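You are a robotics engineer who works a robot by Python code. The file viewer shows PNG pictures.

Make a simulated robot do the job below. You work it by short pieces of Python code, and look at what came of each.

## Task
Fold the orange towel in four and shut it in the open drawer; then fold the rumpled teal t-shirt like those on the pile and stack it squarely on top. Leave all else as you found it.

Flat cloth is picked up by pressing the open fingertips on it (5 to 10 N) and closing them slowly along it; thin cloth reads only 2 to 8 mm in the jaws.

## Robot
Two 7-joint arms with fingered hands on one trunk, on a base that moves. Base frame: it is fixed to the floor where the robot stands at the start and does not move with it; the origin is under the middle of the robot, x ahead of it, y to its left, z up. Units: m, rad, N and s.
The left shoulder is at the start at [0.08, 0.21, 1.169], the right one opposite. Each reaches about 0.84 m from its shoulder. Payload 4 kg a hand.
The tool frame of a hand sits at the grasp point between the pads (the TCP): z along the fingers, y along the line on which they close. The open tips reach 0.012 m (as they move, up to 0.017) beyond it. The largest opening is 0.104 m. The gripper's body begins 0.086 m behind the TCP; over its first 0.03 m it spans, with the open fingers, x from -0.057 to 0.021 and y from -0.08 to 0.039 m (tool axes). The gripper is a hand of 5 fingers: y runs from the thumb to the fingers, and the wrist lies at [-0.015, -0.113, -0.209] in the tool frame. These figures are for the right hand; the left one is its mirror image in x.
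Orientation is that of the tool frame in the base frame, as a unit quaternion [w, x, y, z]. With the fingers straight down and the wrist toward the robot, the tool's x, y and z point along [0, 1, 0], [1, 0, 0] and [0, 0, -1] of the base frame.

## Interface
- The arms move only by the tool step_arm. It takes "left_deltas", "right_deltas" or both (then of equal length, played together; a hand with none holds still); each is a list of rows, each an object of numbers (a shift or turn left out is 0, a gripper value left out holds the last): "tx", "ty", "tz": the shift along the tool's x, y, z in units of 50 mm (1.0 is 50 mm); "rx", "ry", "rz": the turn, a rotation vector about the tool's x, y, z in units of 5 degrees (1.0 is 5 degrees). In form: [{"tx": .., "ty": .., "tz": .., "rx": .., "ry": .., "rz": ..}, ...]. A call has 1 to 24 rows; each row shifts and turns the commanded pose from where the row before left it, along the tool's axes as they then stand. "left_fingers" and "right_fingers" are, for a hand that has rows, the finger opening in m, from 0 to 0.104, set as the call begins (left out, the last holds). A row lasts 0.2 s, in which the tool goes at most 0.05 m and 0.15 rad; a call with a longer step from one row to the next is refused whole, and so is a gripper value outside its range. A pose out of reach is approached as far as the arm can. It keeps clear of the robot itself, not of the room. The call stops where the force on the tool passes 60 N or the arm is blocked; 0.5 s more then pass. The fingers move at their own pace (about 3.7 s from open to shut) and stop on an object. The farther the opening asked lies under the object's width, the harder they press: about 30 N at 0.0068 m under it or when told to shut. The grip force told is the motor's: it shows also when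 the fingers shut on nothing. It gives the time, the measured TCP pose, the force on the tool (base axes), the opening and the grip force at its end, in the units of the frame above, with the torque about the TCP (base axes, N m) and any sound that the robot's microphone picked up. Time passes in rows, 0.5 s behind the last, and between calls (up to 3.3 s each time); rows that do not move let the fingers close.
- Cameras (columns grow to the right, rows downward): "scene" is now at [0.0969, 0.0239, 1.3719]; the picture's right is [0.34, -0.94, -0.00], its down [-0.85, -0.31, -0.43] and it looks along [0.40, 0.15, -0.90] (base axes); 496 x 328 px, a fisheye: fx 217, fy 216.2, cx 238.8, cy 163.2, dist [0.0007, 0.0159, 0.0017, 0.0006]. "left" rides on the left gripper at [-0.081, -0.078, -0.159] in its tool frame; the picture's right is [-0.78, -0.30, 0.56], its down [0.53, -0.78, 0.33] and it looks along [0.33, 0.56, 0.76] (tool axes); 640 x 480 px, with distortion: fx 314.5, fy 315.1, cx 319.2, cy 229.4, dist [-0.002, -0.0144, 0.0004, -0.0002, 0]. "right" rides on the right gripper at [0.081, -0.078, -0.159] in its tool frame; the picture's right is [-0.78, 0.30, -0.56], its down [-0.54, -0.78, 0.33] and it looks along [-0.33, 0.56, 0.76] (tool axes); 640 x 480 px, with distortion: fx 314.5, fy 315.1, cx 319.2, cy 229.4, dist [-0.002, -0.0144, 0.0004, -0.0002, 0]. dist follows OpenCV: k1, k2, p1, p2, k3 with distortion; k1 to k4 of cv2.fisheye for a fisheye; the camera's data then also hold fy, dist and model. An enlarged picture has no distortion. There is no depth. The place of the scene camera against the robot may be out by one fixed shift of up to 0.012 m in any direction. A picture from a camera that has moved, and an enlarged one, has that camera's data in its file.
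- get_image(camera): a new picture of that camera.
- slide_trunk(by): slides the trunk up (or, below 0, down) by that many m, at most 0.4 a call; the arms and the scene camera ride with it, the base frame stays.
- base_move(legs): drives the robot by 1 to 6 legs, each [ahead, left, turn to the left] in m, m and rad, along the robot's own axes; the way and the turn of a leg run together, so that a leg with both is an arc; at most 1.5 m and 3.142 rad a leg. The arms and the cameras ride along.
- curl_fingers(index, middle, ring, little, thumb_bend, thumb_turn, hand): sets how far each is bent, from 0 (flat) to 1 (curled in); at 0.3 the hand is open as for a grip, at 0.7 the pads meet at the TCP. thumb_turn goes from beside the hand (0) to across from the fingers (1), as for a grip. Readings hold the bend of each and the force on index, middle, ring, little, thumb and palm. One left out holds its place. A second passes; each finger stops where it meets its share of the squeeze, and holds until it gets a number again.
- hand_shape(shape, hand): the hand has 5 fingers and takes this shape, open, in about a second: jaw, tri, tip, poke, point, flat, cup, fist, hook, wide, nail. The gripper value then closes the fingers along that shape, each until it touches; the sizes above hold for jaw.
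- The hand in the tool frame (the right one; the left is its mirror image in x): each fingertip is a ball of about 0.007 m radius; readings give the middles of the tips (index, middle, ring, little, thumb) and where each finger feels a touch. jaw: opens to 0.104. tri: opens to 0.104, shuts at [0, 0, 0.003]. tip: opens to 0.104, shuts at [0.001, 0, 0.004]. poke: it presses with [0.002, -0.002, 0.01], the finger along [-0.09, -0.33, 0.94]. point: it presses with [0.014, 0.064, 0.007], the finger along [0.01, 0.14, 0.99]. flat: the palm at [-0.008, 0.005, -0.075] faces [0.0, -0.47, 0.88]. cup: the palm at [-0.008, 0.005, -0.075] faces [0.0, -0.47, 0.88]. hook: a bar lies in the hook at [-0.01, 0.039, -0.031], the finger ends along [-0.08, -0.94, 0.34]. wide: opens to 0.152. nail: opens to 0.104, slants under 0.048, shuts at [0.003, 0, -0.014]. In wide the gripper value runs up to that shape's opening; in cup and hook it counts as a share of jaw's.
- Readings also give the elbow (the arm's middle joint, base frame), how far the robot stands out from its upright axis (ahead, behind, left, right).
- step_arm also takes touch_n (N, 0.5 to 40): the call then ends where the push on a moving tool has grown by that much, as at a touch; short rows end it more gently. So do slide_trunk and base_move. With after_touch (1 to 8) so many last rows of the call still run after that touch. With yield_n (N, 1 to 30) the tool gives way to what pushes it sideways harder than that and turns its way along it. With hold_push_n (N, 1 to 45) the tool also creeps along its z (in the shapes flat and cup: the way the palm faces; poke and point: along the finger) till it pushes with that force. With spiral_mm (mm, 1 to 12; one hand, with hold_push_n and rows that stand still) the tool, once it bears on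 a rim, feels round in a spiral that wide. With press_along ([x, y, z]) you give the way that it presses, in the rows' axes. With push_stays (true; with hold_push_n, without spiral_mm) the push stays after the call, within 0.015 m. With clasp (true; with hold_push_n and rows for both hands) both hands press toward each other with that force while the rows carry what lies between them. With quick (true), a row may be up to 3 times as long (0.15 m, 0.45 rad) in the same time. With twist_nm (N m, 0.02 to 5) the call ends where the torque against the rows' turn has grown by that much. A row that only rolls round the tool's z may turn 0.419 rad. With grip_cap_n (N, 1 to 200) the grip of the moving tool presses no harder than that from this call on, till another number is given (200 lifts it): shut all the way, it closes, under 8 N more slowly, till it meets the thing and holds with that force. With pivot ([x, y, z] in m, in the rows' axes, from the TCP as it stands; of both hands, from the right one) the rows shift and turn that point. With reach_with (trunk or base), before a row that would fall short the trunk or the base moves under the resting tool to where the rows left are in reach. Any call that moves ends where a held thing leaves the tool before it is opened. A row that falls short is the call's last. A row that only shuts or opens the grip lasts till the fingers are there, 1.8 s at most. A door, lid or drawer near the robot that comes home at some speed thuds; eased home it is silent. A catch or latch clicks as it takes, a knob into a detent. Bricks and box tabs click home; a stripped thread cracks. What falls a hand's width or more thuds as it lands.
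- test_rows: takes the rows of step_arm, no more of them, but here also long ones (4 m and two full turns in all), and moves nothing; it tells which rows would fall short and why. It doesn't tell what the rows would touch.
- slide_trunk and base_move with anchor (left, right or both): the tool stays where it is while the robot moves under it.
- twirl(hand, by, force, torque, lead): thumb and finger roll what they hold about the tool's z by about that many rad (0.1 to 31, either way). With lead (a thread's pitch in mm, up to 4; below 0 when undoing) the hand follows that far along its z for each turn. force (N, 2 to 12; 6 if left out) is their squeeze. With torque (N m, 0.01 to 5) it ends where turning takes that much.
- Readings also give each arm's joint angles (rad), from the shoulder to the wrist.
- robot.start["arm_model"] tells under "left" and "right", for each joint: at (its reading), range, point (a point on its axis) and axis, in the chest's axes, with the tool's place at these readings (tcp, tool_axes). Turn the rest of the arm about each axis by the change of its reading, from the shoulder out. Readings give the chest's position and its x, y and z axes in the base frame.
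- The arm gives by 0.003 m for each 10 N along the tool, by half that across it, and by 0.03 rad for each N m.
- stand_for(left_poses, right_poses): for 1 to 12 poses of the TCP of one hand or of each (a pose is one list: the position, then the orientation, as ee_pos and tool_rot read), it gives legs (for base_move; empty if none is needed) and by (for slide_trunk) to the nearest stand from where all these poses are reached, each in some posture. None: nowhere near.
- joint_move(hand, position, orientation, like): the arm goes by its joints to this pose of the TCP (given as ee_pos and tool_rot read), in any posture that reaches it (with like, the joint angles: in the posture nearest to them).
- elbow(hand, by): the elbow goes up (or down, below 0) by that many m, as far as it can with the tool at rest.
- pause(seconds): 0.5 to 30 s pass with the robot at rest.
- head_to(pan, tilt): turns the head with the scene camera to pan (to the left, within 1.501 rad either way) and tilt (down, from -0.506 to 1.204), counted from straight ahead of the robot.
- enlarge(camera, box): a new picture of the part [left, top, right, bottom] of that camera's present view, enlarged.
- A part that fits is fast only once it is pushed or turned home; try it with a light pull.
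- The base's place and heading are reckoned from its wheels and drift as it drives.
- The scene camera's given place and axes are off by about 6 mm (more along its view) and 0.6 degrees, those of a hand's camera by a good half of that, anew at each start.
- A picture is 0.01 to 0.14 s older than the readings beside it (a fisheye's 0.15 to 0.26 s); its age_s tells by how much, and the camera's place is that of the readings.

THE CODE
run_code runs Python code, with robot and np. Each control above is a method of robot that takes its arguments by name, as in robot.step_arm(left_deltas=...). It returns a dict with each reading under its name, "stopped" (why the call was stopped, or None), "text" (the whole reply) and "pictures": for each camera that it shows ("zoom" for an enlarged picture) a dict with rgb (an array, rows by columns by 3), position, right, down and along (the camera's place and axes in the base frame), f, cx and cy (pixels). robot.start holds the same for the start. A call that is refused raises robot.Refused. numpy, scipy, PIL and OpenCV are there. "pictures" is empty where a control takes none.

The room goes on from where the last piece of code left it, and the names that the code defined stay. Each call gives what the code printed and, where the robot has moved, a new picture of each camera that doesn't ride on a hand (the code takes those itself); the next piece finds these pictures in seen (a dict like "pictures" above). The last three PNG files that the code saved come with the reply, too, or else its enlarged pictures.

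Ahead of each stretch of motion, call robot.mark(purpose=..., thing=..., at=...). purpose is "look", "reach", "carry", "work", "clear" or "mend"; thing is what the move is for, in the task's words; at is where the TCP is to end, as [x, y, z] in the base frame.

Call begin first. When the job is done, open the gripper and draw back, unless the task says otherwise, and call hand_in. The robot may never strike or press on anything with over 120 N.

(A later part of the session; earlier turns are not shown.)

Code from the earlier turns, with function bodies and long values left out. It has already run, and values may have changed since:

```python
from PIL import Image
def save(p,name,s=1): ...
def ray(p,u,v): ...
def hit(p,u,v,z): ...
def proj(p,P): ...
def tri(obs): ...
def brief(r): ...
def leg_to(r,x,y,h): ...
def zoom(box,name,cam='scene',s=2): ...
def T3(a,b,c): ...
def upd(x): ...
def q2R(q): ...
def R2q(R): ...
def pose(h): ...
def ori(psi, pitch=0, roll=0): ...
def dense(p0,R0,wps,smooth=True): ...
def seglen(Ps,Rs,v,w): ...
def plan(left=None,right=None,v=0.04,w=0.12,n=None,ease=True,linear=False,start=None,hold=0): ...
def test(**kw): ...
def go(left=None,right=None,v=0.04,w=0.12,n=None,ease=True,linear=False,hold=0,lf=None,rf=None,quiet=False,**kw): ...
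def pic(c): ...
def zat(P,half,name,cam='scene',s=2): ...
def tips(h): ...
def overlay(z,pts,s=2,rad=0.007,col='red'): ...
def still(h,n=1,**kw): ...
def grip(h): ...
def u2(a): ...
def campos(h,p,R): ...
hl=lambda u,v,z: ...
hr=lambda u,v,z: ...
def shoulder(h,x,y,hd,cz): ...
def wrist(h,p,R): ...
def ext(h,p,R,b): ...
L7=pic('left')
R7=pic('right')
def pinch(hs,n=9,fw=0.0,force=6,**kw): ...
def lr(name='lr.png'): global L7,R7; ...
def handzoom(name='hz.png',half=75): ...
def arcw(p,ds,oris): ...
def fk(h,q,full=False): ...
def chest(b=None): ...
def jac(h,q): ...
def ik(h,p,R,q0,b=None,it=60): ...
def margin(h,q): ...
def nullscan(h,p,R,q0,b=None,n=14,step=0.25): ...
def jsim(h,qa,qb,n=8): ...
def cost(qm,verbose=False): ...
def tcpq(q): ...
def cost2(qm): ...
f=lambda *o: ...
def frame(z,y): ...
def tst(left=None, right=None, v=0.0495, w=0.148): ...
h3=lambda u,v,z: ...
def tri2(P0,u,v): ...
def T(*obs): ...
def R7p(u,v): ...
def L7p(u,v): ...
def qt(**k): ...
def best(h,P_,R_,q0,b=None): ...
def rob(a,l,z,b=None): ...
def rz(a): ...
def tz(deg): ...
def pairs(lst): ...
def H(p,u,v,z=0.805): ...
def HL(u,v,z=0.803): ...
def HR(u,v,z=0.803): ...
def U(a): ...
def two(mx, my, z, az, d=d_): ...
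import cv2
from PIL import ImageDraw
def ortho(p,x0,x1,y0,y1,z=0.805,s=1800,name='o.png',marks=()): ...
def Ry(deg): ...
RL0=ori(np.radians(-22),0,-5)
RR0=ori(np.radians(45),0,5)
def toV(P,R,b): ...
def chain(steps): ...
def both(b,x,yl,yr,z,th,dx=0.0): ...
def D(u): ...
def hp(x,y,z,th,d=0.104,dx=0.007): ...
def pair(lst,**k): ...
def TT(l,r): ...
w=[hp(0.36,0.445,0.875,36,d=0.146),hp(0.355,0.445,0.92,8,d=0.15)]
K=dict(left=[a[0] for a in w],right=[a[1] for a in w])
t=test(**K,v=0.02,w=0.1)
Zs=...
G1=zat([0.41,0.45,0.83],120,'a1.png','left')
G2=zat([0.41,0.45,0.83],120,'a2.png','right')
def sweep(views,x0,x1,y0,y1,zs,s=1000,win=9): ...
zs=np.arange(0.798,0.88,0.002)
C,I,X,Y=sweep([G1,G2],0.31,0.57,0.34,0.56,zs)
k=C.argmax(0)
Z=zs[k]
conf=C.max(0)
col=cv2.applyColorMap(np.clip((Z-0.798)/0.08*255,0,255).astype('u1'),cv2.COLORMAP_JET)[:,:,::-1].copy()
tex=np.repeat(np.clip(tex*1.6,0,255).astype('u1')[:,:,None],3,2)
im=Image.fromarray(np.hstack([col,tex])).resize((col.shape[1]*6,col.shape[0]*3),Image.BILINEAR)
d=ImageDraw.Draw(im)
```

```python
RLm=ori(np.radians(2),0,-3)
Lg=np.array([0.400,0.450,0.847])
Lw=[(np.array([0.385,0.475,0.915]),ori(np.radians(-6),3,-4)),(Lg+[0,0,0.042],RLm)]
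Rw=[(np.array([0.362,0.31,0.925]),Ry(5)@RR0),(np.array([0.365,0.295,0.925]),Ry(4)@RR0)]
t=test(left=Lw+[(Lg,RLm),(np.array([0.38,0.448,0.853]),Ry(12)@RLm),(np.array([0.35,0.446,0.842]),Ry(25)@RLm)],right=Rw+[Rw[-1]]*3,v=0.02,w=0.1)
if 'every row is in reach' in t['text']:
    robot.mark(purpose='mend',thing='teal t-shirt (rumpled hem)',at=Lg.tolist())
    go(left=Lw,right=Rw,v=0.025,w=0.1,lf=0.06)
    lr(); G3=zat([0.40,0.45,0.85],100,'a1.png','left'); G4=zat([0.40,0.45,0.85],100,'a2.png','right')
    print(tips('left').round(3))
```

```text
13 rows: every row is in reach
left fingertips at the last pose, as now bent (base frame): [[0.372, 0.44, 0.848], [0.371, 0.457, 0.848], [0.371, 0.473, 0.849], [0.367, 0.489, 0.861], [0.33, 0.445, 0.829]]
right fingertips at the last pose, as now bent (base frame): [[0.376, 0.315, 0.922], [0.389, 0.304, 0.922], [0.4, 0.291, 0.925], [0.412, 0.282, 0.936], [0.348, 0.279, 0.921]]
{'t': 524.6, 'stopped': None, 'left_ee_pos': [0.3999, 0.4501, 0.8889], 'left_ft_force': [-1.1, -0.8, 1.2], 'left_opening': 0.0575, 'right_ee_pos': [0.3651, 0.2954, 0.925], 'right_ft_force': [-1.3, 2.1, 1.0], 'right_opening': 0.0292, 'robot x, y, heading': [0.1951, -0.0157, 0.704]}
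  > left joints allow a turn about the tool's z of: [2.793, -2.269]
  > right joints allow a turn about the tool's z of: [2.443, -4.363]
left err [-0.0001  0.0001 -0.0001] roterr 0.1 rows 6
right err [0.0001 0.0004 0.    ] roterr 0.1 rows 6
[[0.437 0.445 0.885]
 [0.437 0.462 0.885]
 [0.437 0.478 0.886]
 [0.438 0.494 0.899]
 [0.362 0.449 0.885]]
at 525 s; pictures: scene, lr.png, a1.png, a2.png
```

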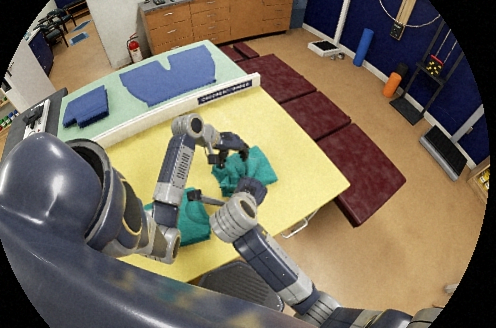

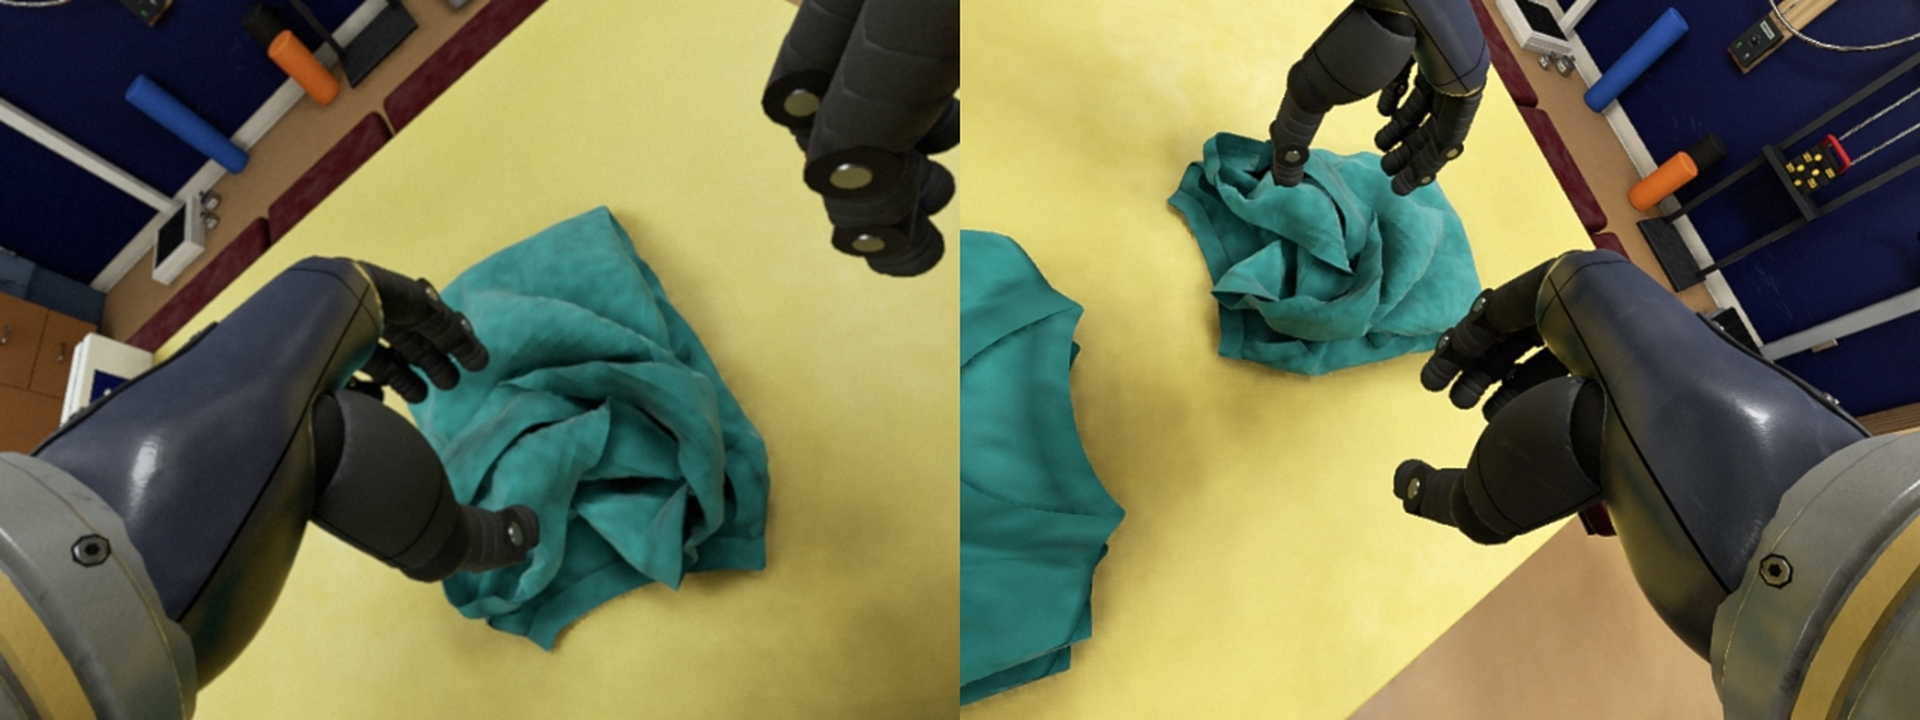

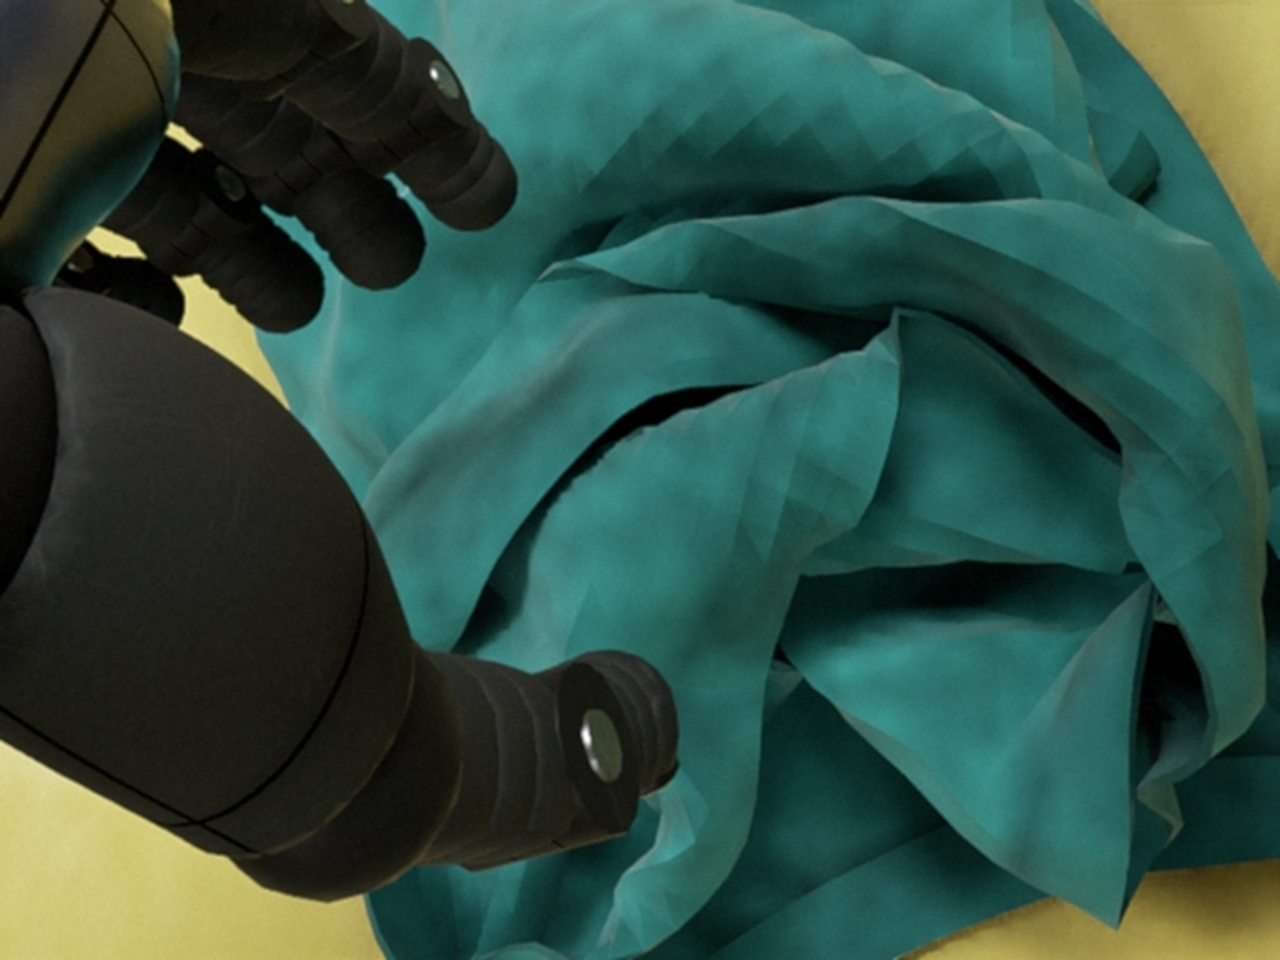

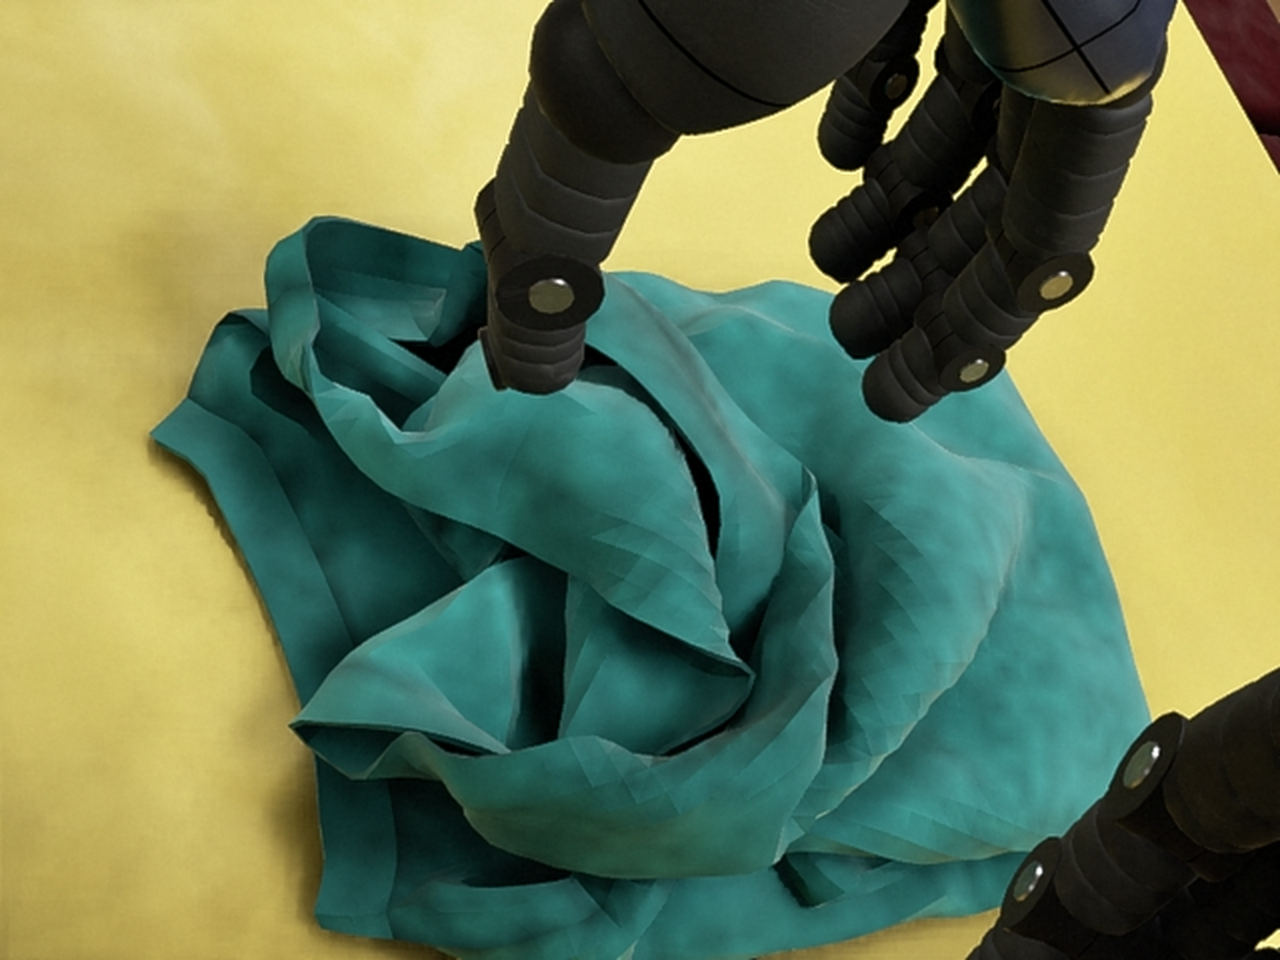

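```python
Lg=np.array([0.394,0.453,0.847])
go(left=[(Lg+[0,0,0.02],RLm),(Lg,RLm)],v=0.012,ease=False,lf=0.054)
g1=zat([0.40,0.45,0.85],100,'a1.png','left',s=1); g2=zat([0.40,0.45,0.85],85,'a2.png','right',s=1)
still('left',1,left_fingers=0)
g3=zat([0.40,0.45,0.85],100,'a1.png','left',s=1); g4=zat([0.40,0.45,0.85],85,'a2.png','right',s=1)
Image.fromarray(np.vstack([np.hstack([g1['rgb'],g2['rgb']]),np.hstack([g3['rgb'],g4['rgb']])])).resize((1600,1200),Image.LANCZOS).save('a3.png')
```

```text
{'t': 525.8, 'stopped': None, 'left_ee_pos': [0.3938, 0.4523, 0.8466], 'left_ft_force': [-1.2, -0.5, 0.5], 'left_opening': 0.0547, 'right_ee_pos': [0.365, 0.2955, 0.9251], 'right_ft_force': [-1.2, 2.3, 1.3], 'right_opening': 0.0292, 'robot x, y, heading': [0.1951, -0.0157, 0.704]}
  > left joints allow a turn about the tool's z of: [2.618, -2.443]
left err [-0.0002 -0.0007 -0.0004] roterr 0.1 rows 4
{'t': 528.6, 'stopped': None, 'left_ee_pos': [0.3938, 0.4526, 0.847], 'left_ft_force': [-1.1, -0.5, 0.4], 'left_opening': 0.0, 'right_ee_pos': [0.365, 0.2955, 0.9251], 'right_ft_force': [-1.3, 2.3, 1.4], 'right_opening': 0.0292, 'robot x, y, heading': [0.1951, -0.0157, 0.704]}
  > left joints allow a turn about the tool's z of: [2.618, -2.443]
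at 531 s; pictures: scene, a1.png, a2.png, a3.png
```

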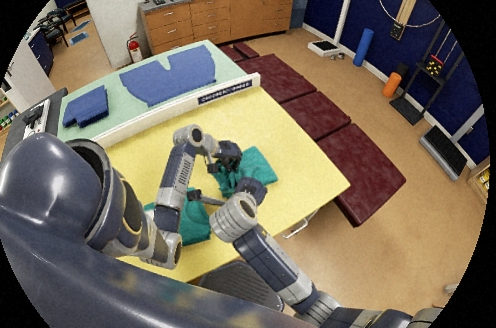

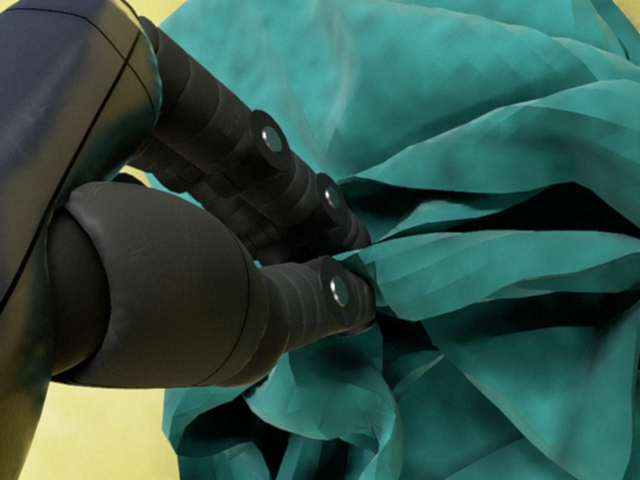

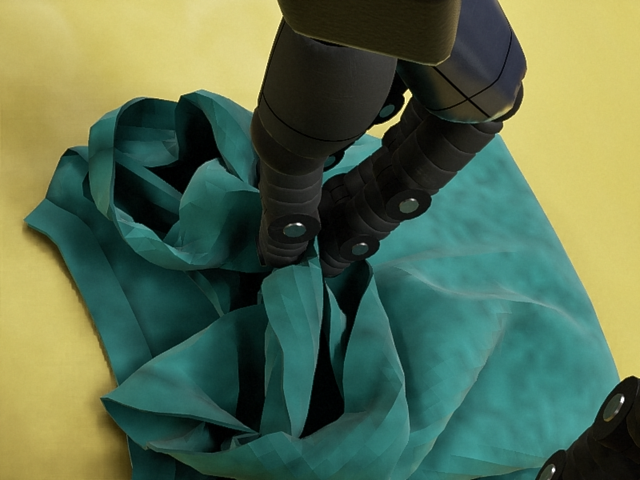

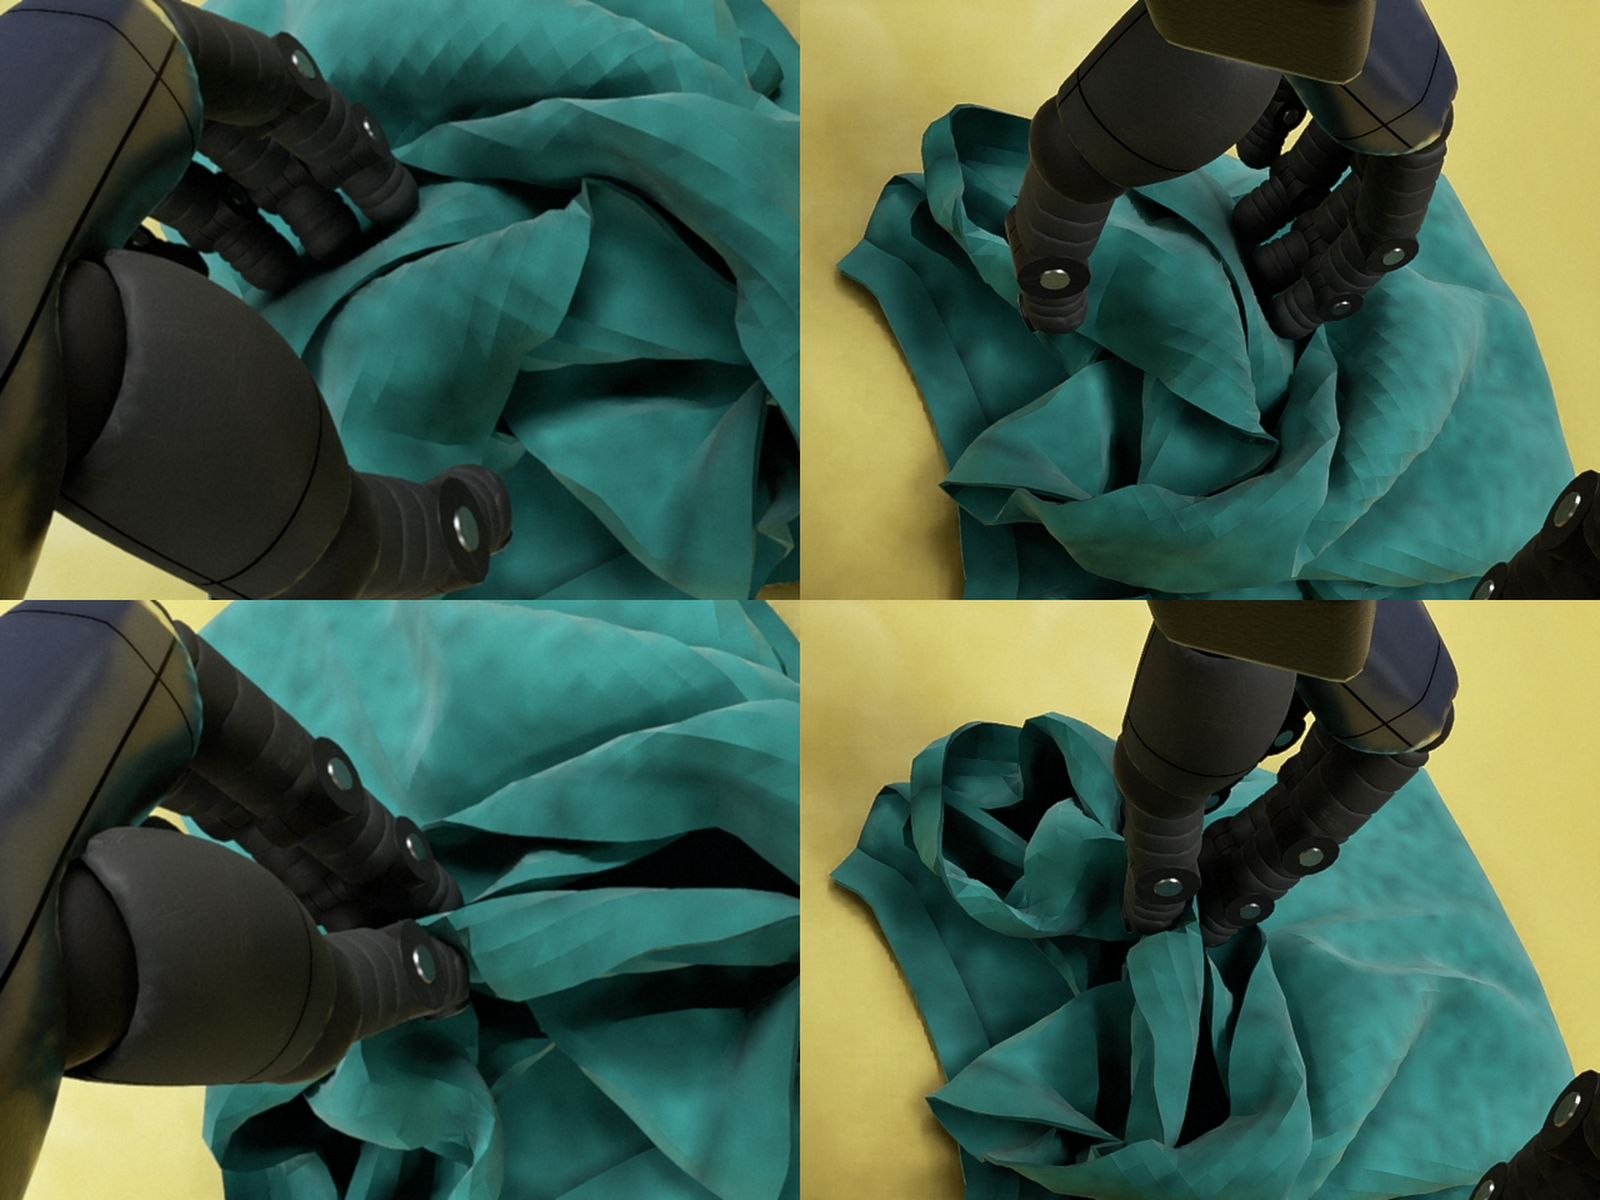

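```python
go(left=[(np.array([0.378,0.451,0.856]),Ry(10)@RLm),(np.array([0.348,0.446,0.853]),Ry(22)@RLm)],v=0.01,w=0.07,ease=False)
lr(); Zs=zat([0.43,0.44,0.82],45,'z.png'); G4=zat([0.40,0.45,0.84],100,'a2.png','right')
```

```text
{'t': 536.7, 'stopped': None, 'left_ee_pos': [0.3483, 0.4465, 0.853], 'left_ft_force': [0.4, 0.3, -1.0], 'left_opening': 0.0, 'right_ee_pos': [0.3649, 0.2955, 0.9251], 'right_ft_force': [-1.1, 1.7, 1.1], 'right_opening': 0.0292, 'robot x, y, heading': [0.1951, -0.0157, 0.704]}
  > left joints allow a turn about the tool's z of: [2.793, -1.571]
left err [0.0003 0.0005 0.    ] roterr 0.4 rows 6
at 537 s; pictures: scene, lr.png, z.png, a2.png
```

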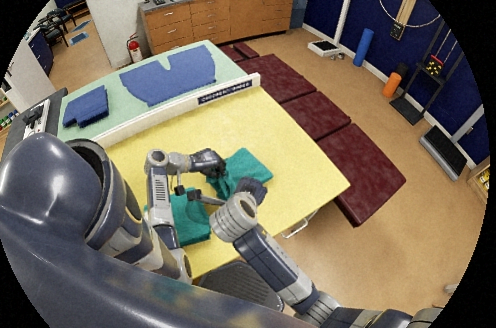

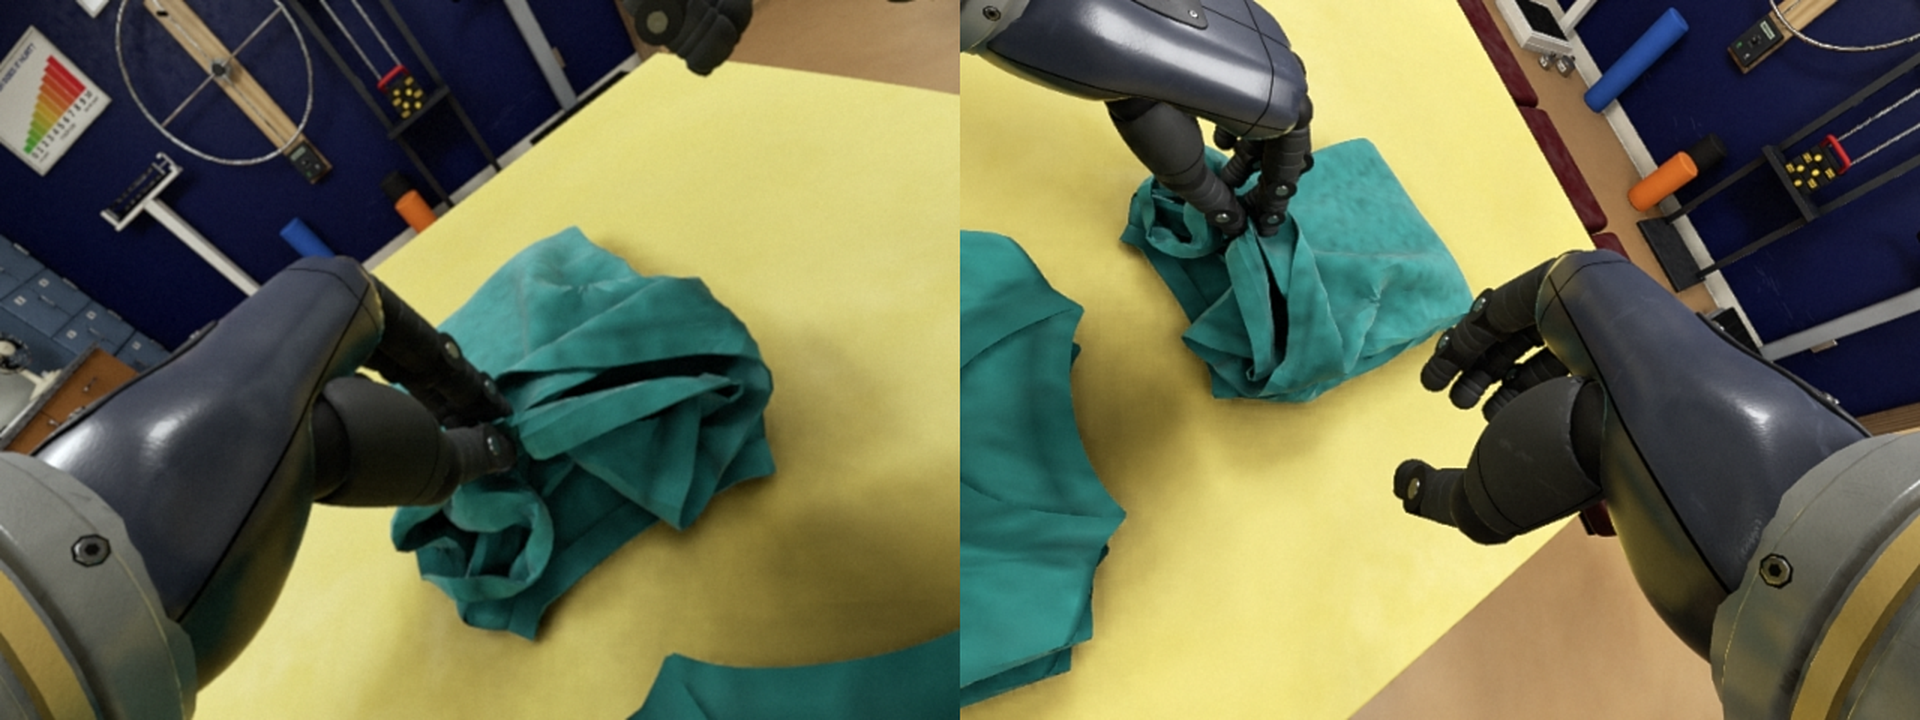

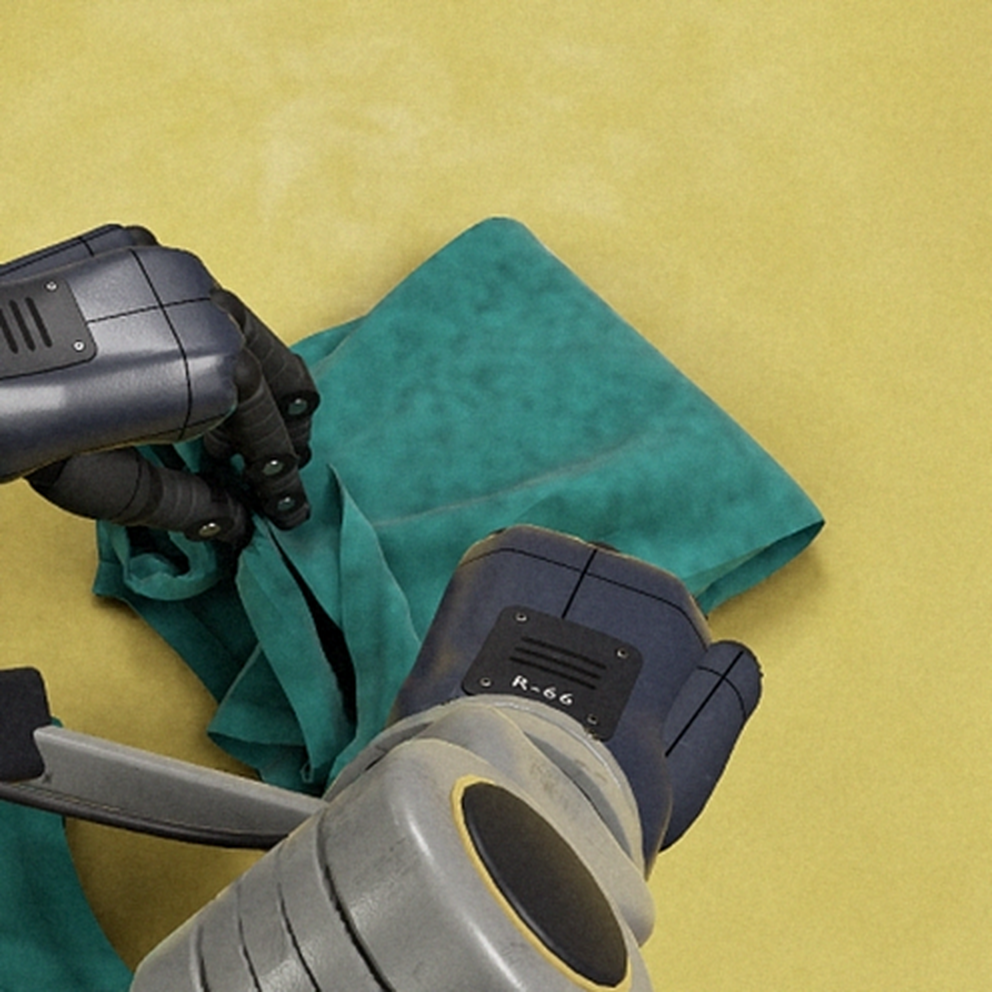

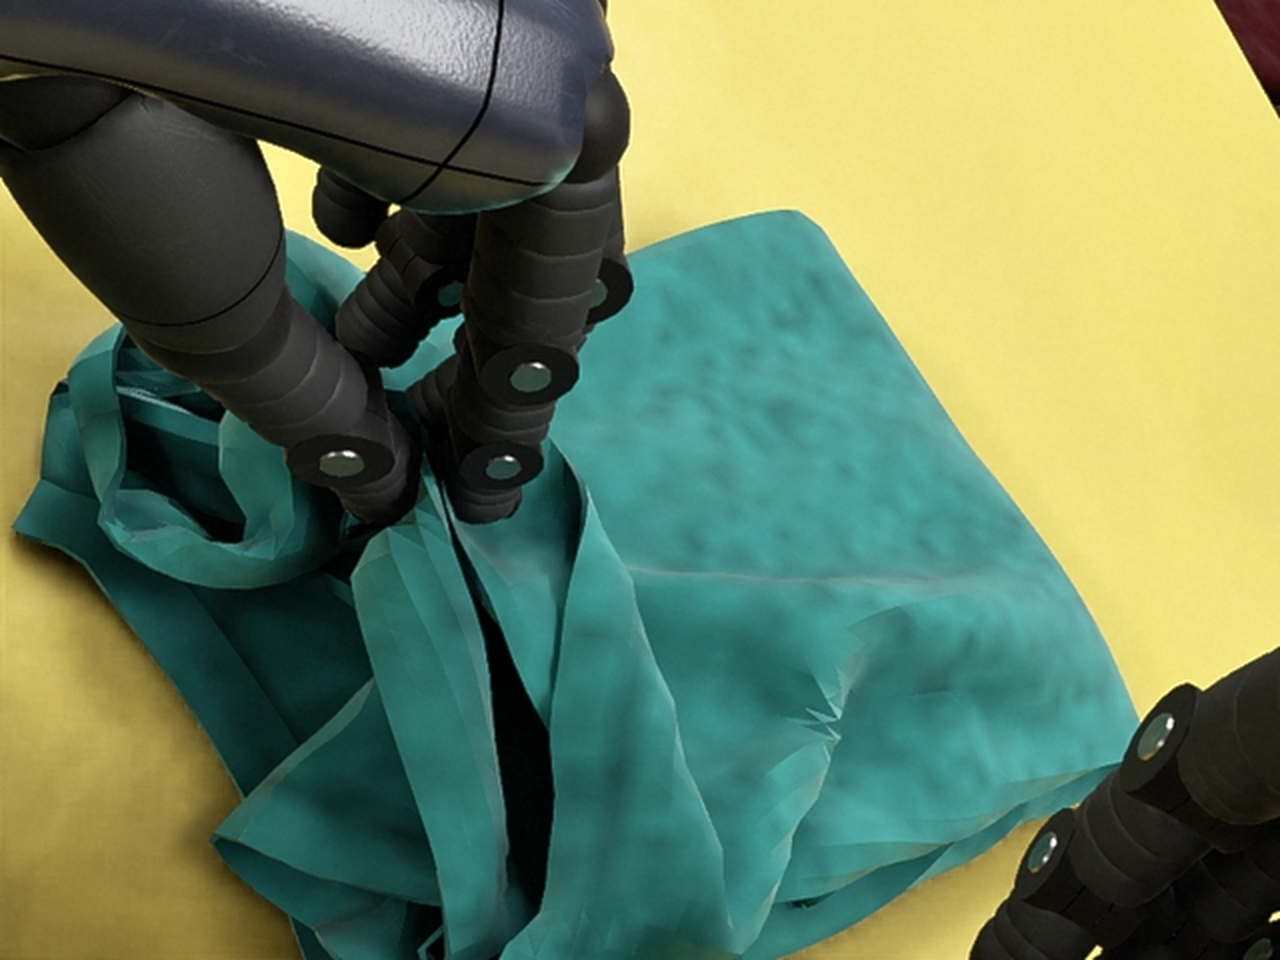

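```python
go(left=[(np.array([0.345,0.446,0.845]),Ry(24)@RLm)],v=0.008,ease=False,quiet=True)
still('left',2,left_fingers=0.022)
go(left=[(np.array([0.341,0.45,0.88]),Ry(20)@RLm),(np.array([0.36,0.50,0.925]),Ry(2)@RL0)],v=0.025,w=0.1,lf=0.03)
lr(); Zs=zat([0.41,0.44,0.82],45,'z.png'); G1=zat([0.385,0.44,0.83],115,'a1.png','left'); G2=zat([0.385,0.44,0.83],105,'a2.png','right')
```

```text
{'t': 539.1, 'stopped': None, 'left_ee_pos': [0.345, 0.4458, 0.8458], 'left_ft_force': [0.3, -1.7, -1.0], 'left_opening': 0.0223, 'right_ee_pos': [0.3649, 0.2955, 0.9251], 'right_ft_force': [-0.9, 1.7, 1.1], 'right_opening': 0.0292, 'robot x, y, heading': [0.1951, -0.0157, 0.704]}
  > left joints allow a turn about the tool's z of: [2.793, -1.571]
{'t': 541.8, 'stopped': None, 'left_ee_pos': [0.3606, 0.4999, 0.9246], 'left_ft_force': [-2.4, -1.3, -0.9], 'left_opening': 0.0292, 'right_ee_pos': [0.3648, 0.2954, 0.9251], 'right_ft_force': [-1.0, 1.5, 1.0], 'right_opening': 0.0292, 'robot x, y, heading': [0.1951, -0.0157, 0.704]}
  > left joints allow a turn about the tool's z of: [2.269, -2.618]
left err [ 0.0006 -0.0001 -0.0004] roterr 0.4 rows 9
at 542 s; pictures: scene, z.png, a1.png, a2.png
```

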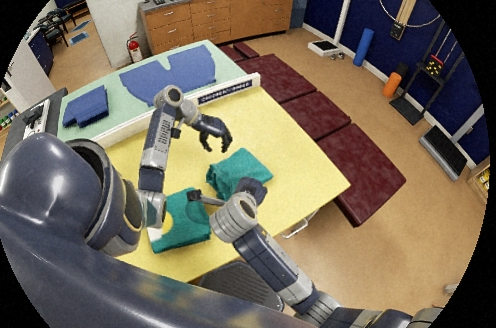

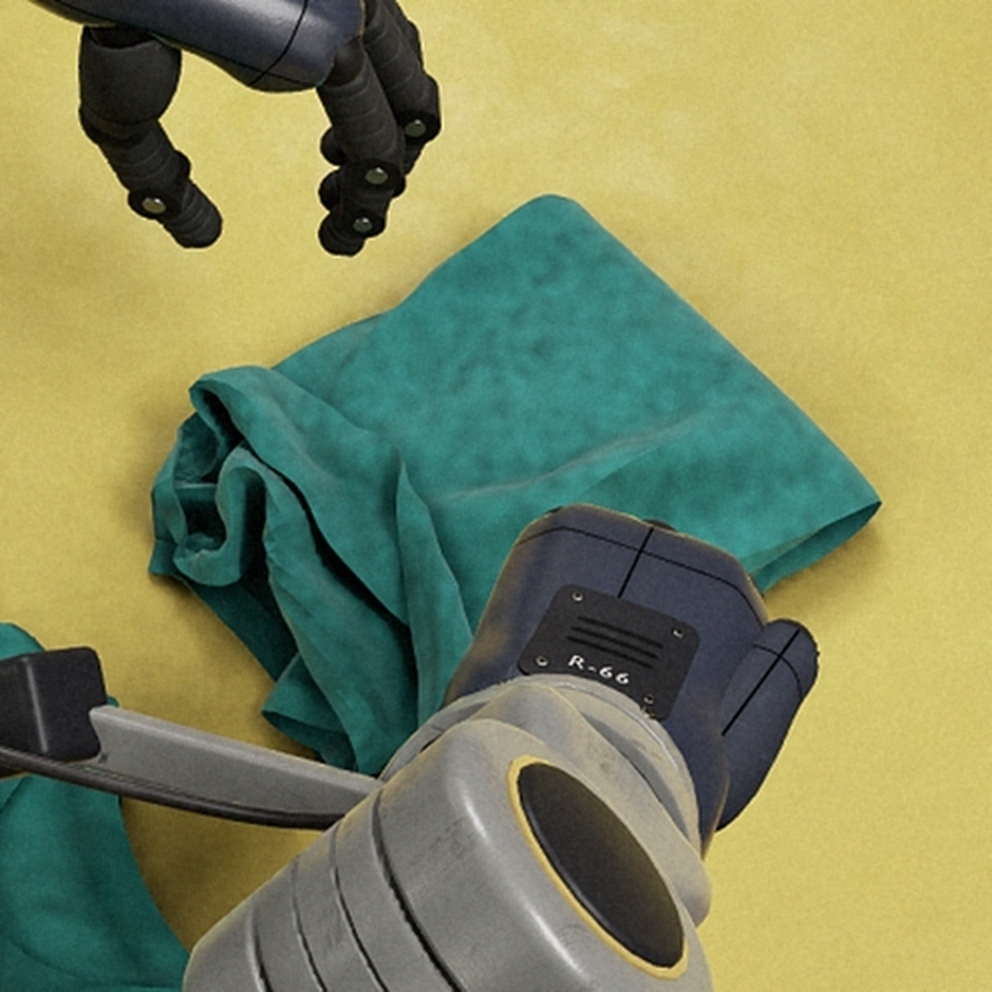

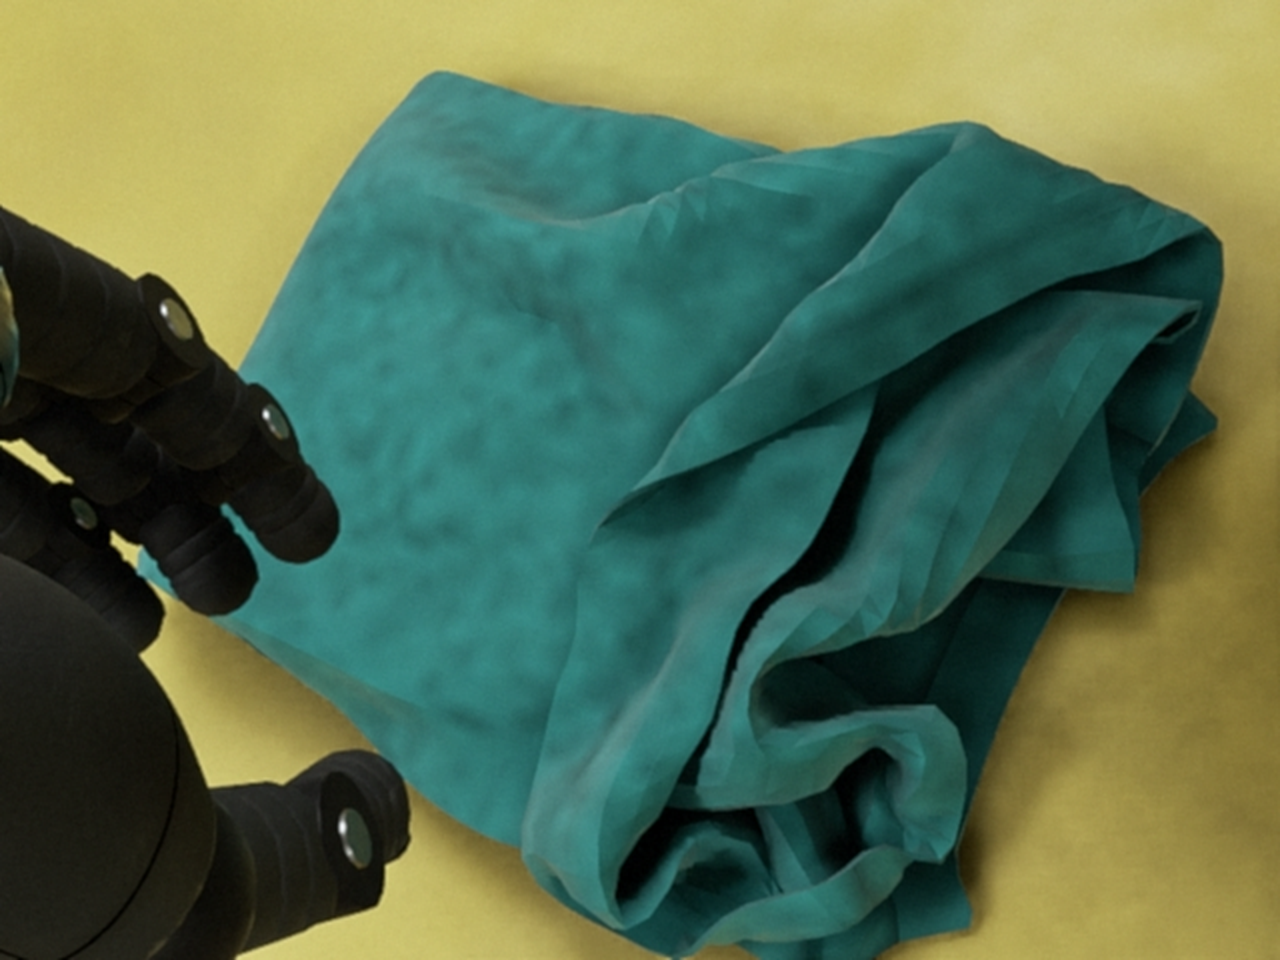

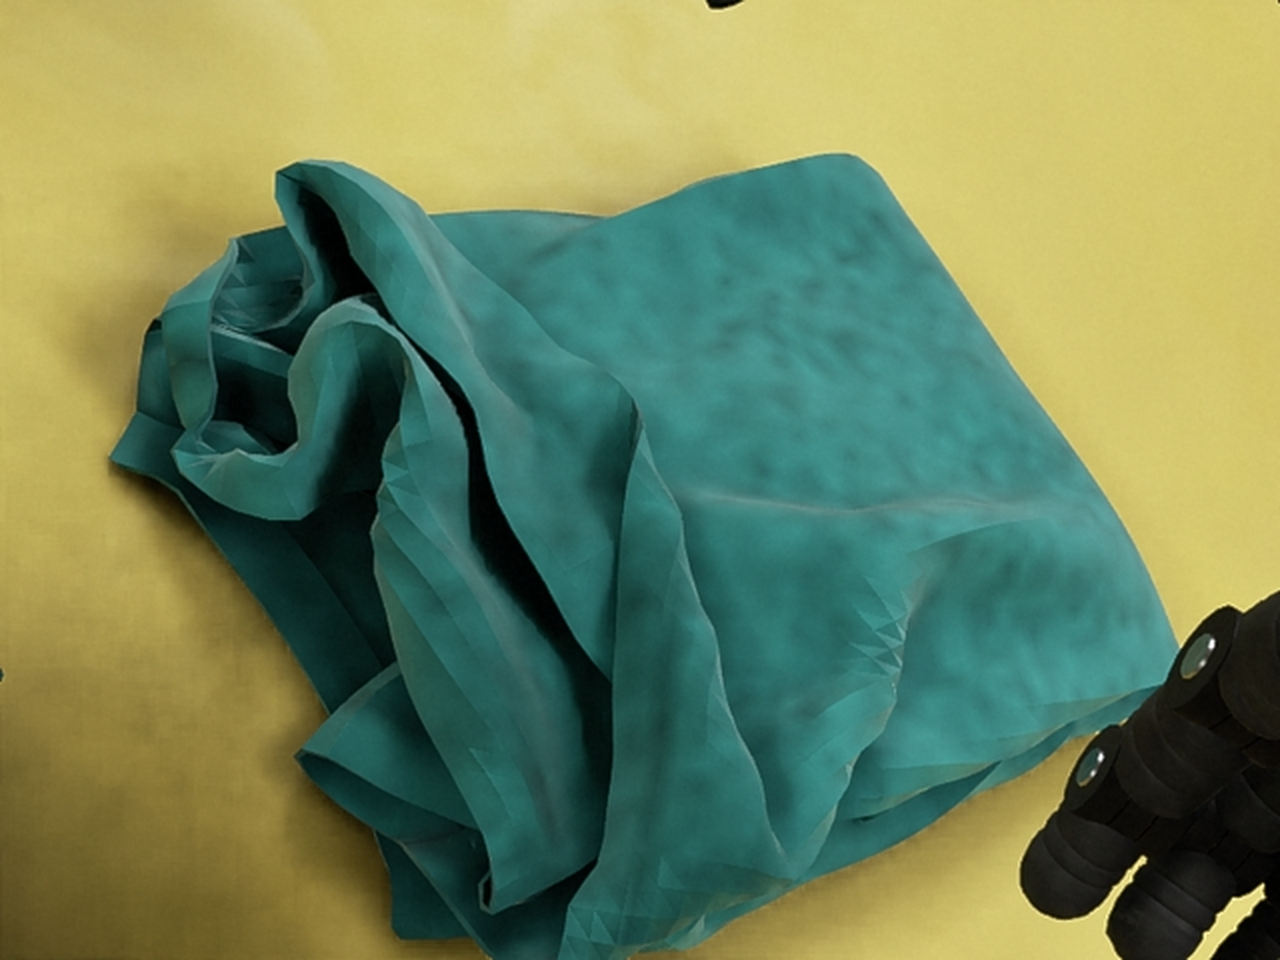

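```python
for nm,a,b in [('collar far',(970,927),(108,457)),('collar near',(1216,428),(398,938)),('near tip',(1133,592),(297,755)),('back tip',(1198,302),(487,912)),('pleat apex',(598,528),(637,400)),
               ('front far',(620,925),(280,170)),('far seam',(945,858),(175,455)),('far loop',(680,955),(232,240)),('fold far',(140,560),(850,155)),('pleat near',(968,125),(795,880)),('cross',(880,380),(610,680)),('kink',(680,195),(895,660)),('back far',(680,795),(360,297))]:
    print(nm,T((G1,*a),(G2,*b)))
print('fold near',T((G1,440,72),(Zs,881,503)),'fold far',T((G2,850,155),(Zs,553,196)))
print('near front corner',H(G1,1215,240,0.845),H(G1,1215,240,0.83))
Image.fromarray(np.hstack([L7['rgb'],R7['rgb']])).resize((1920,720),Image.LANCZOS).save('lr.png')
```

```text
collar far (array([0.292 , 0.4662, 0.8041]), [0.0015, 0.0015])
collar near (array([0.317 , 0.3618, 0.8019]), [0.002, 0.002])
near tip (array([0.3079, 0.3989, 0.8076]), [0.0019, 0.0019])
back tip (array([0.3252, 0.3545, 0.8331]), [0.001, 0.001])
pleat apex (array([0.3814, 0.4533, 0.8411]), [0.0017, 0.0017])
front far (array([0.3274, 0.507 , 0.8391]), [0.0012, 0.0012])
far seam (array([0.3008, 0.4596, 0.8144]), [0.0017, 0.0017])
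far loop (array([0.3209, 0.5057, 0.8198]), [0.0009, 0.0009])
fold far (array([0.4688, 0.5311, 0.8383]), [0.0009, 0.0009])
pleat near (array([0.3774, 0.3447, 0.8426]), [0.0017, 0.0017])
cross (array([0.3604, 0.3952, 0.8322]), [0.0012, 0.0012])
kink (array([0.416 , 0.3856, 0.8454]), [0.0014, 0.0014])
back far (array([0.3365, 0.4827, 0.8332]), [0.0013, 0.0013])
fold near (array([0.5252, 0.3795, 0.8186]), [0.0043, 0.0043]) fold far (array([0.4787, 0.5435, 0.8258]), [0.0003, 0.0003])
near front corner [0.326 0.349 0.845] [0.33  0.341 0.83 ]
at 542 s; pictures: lr.png
```

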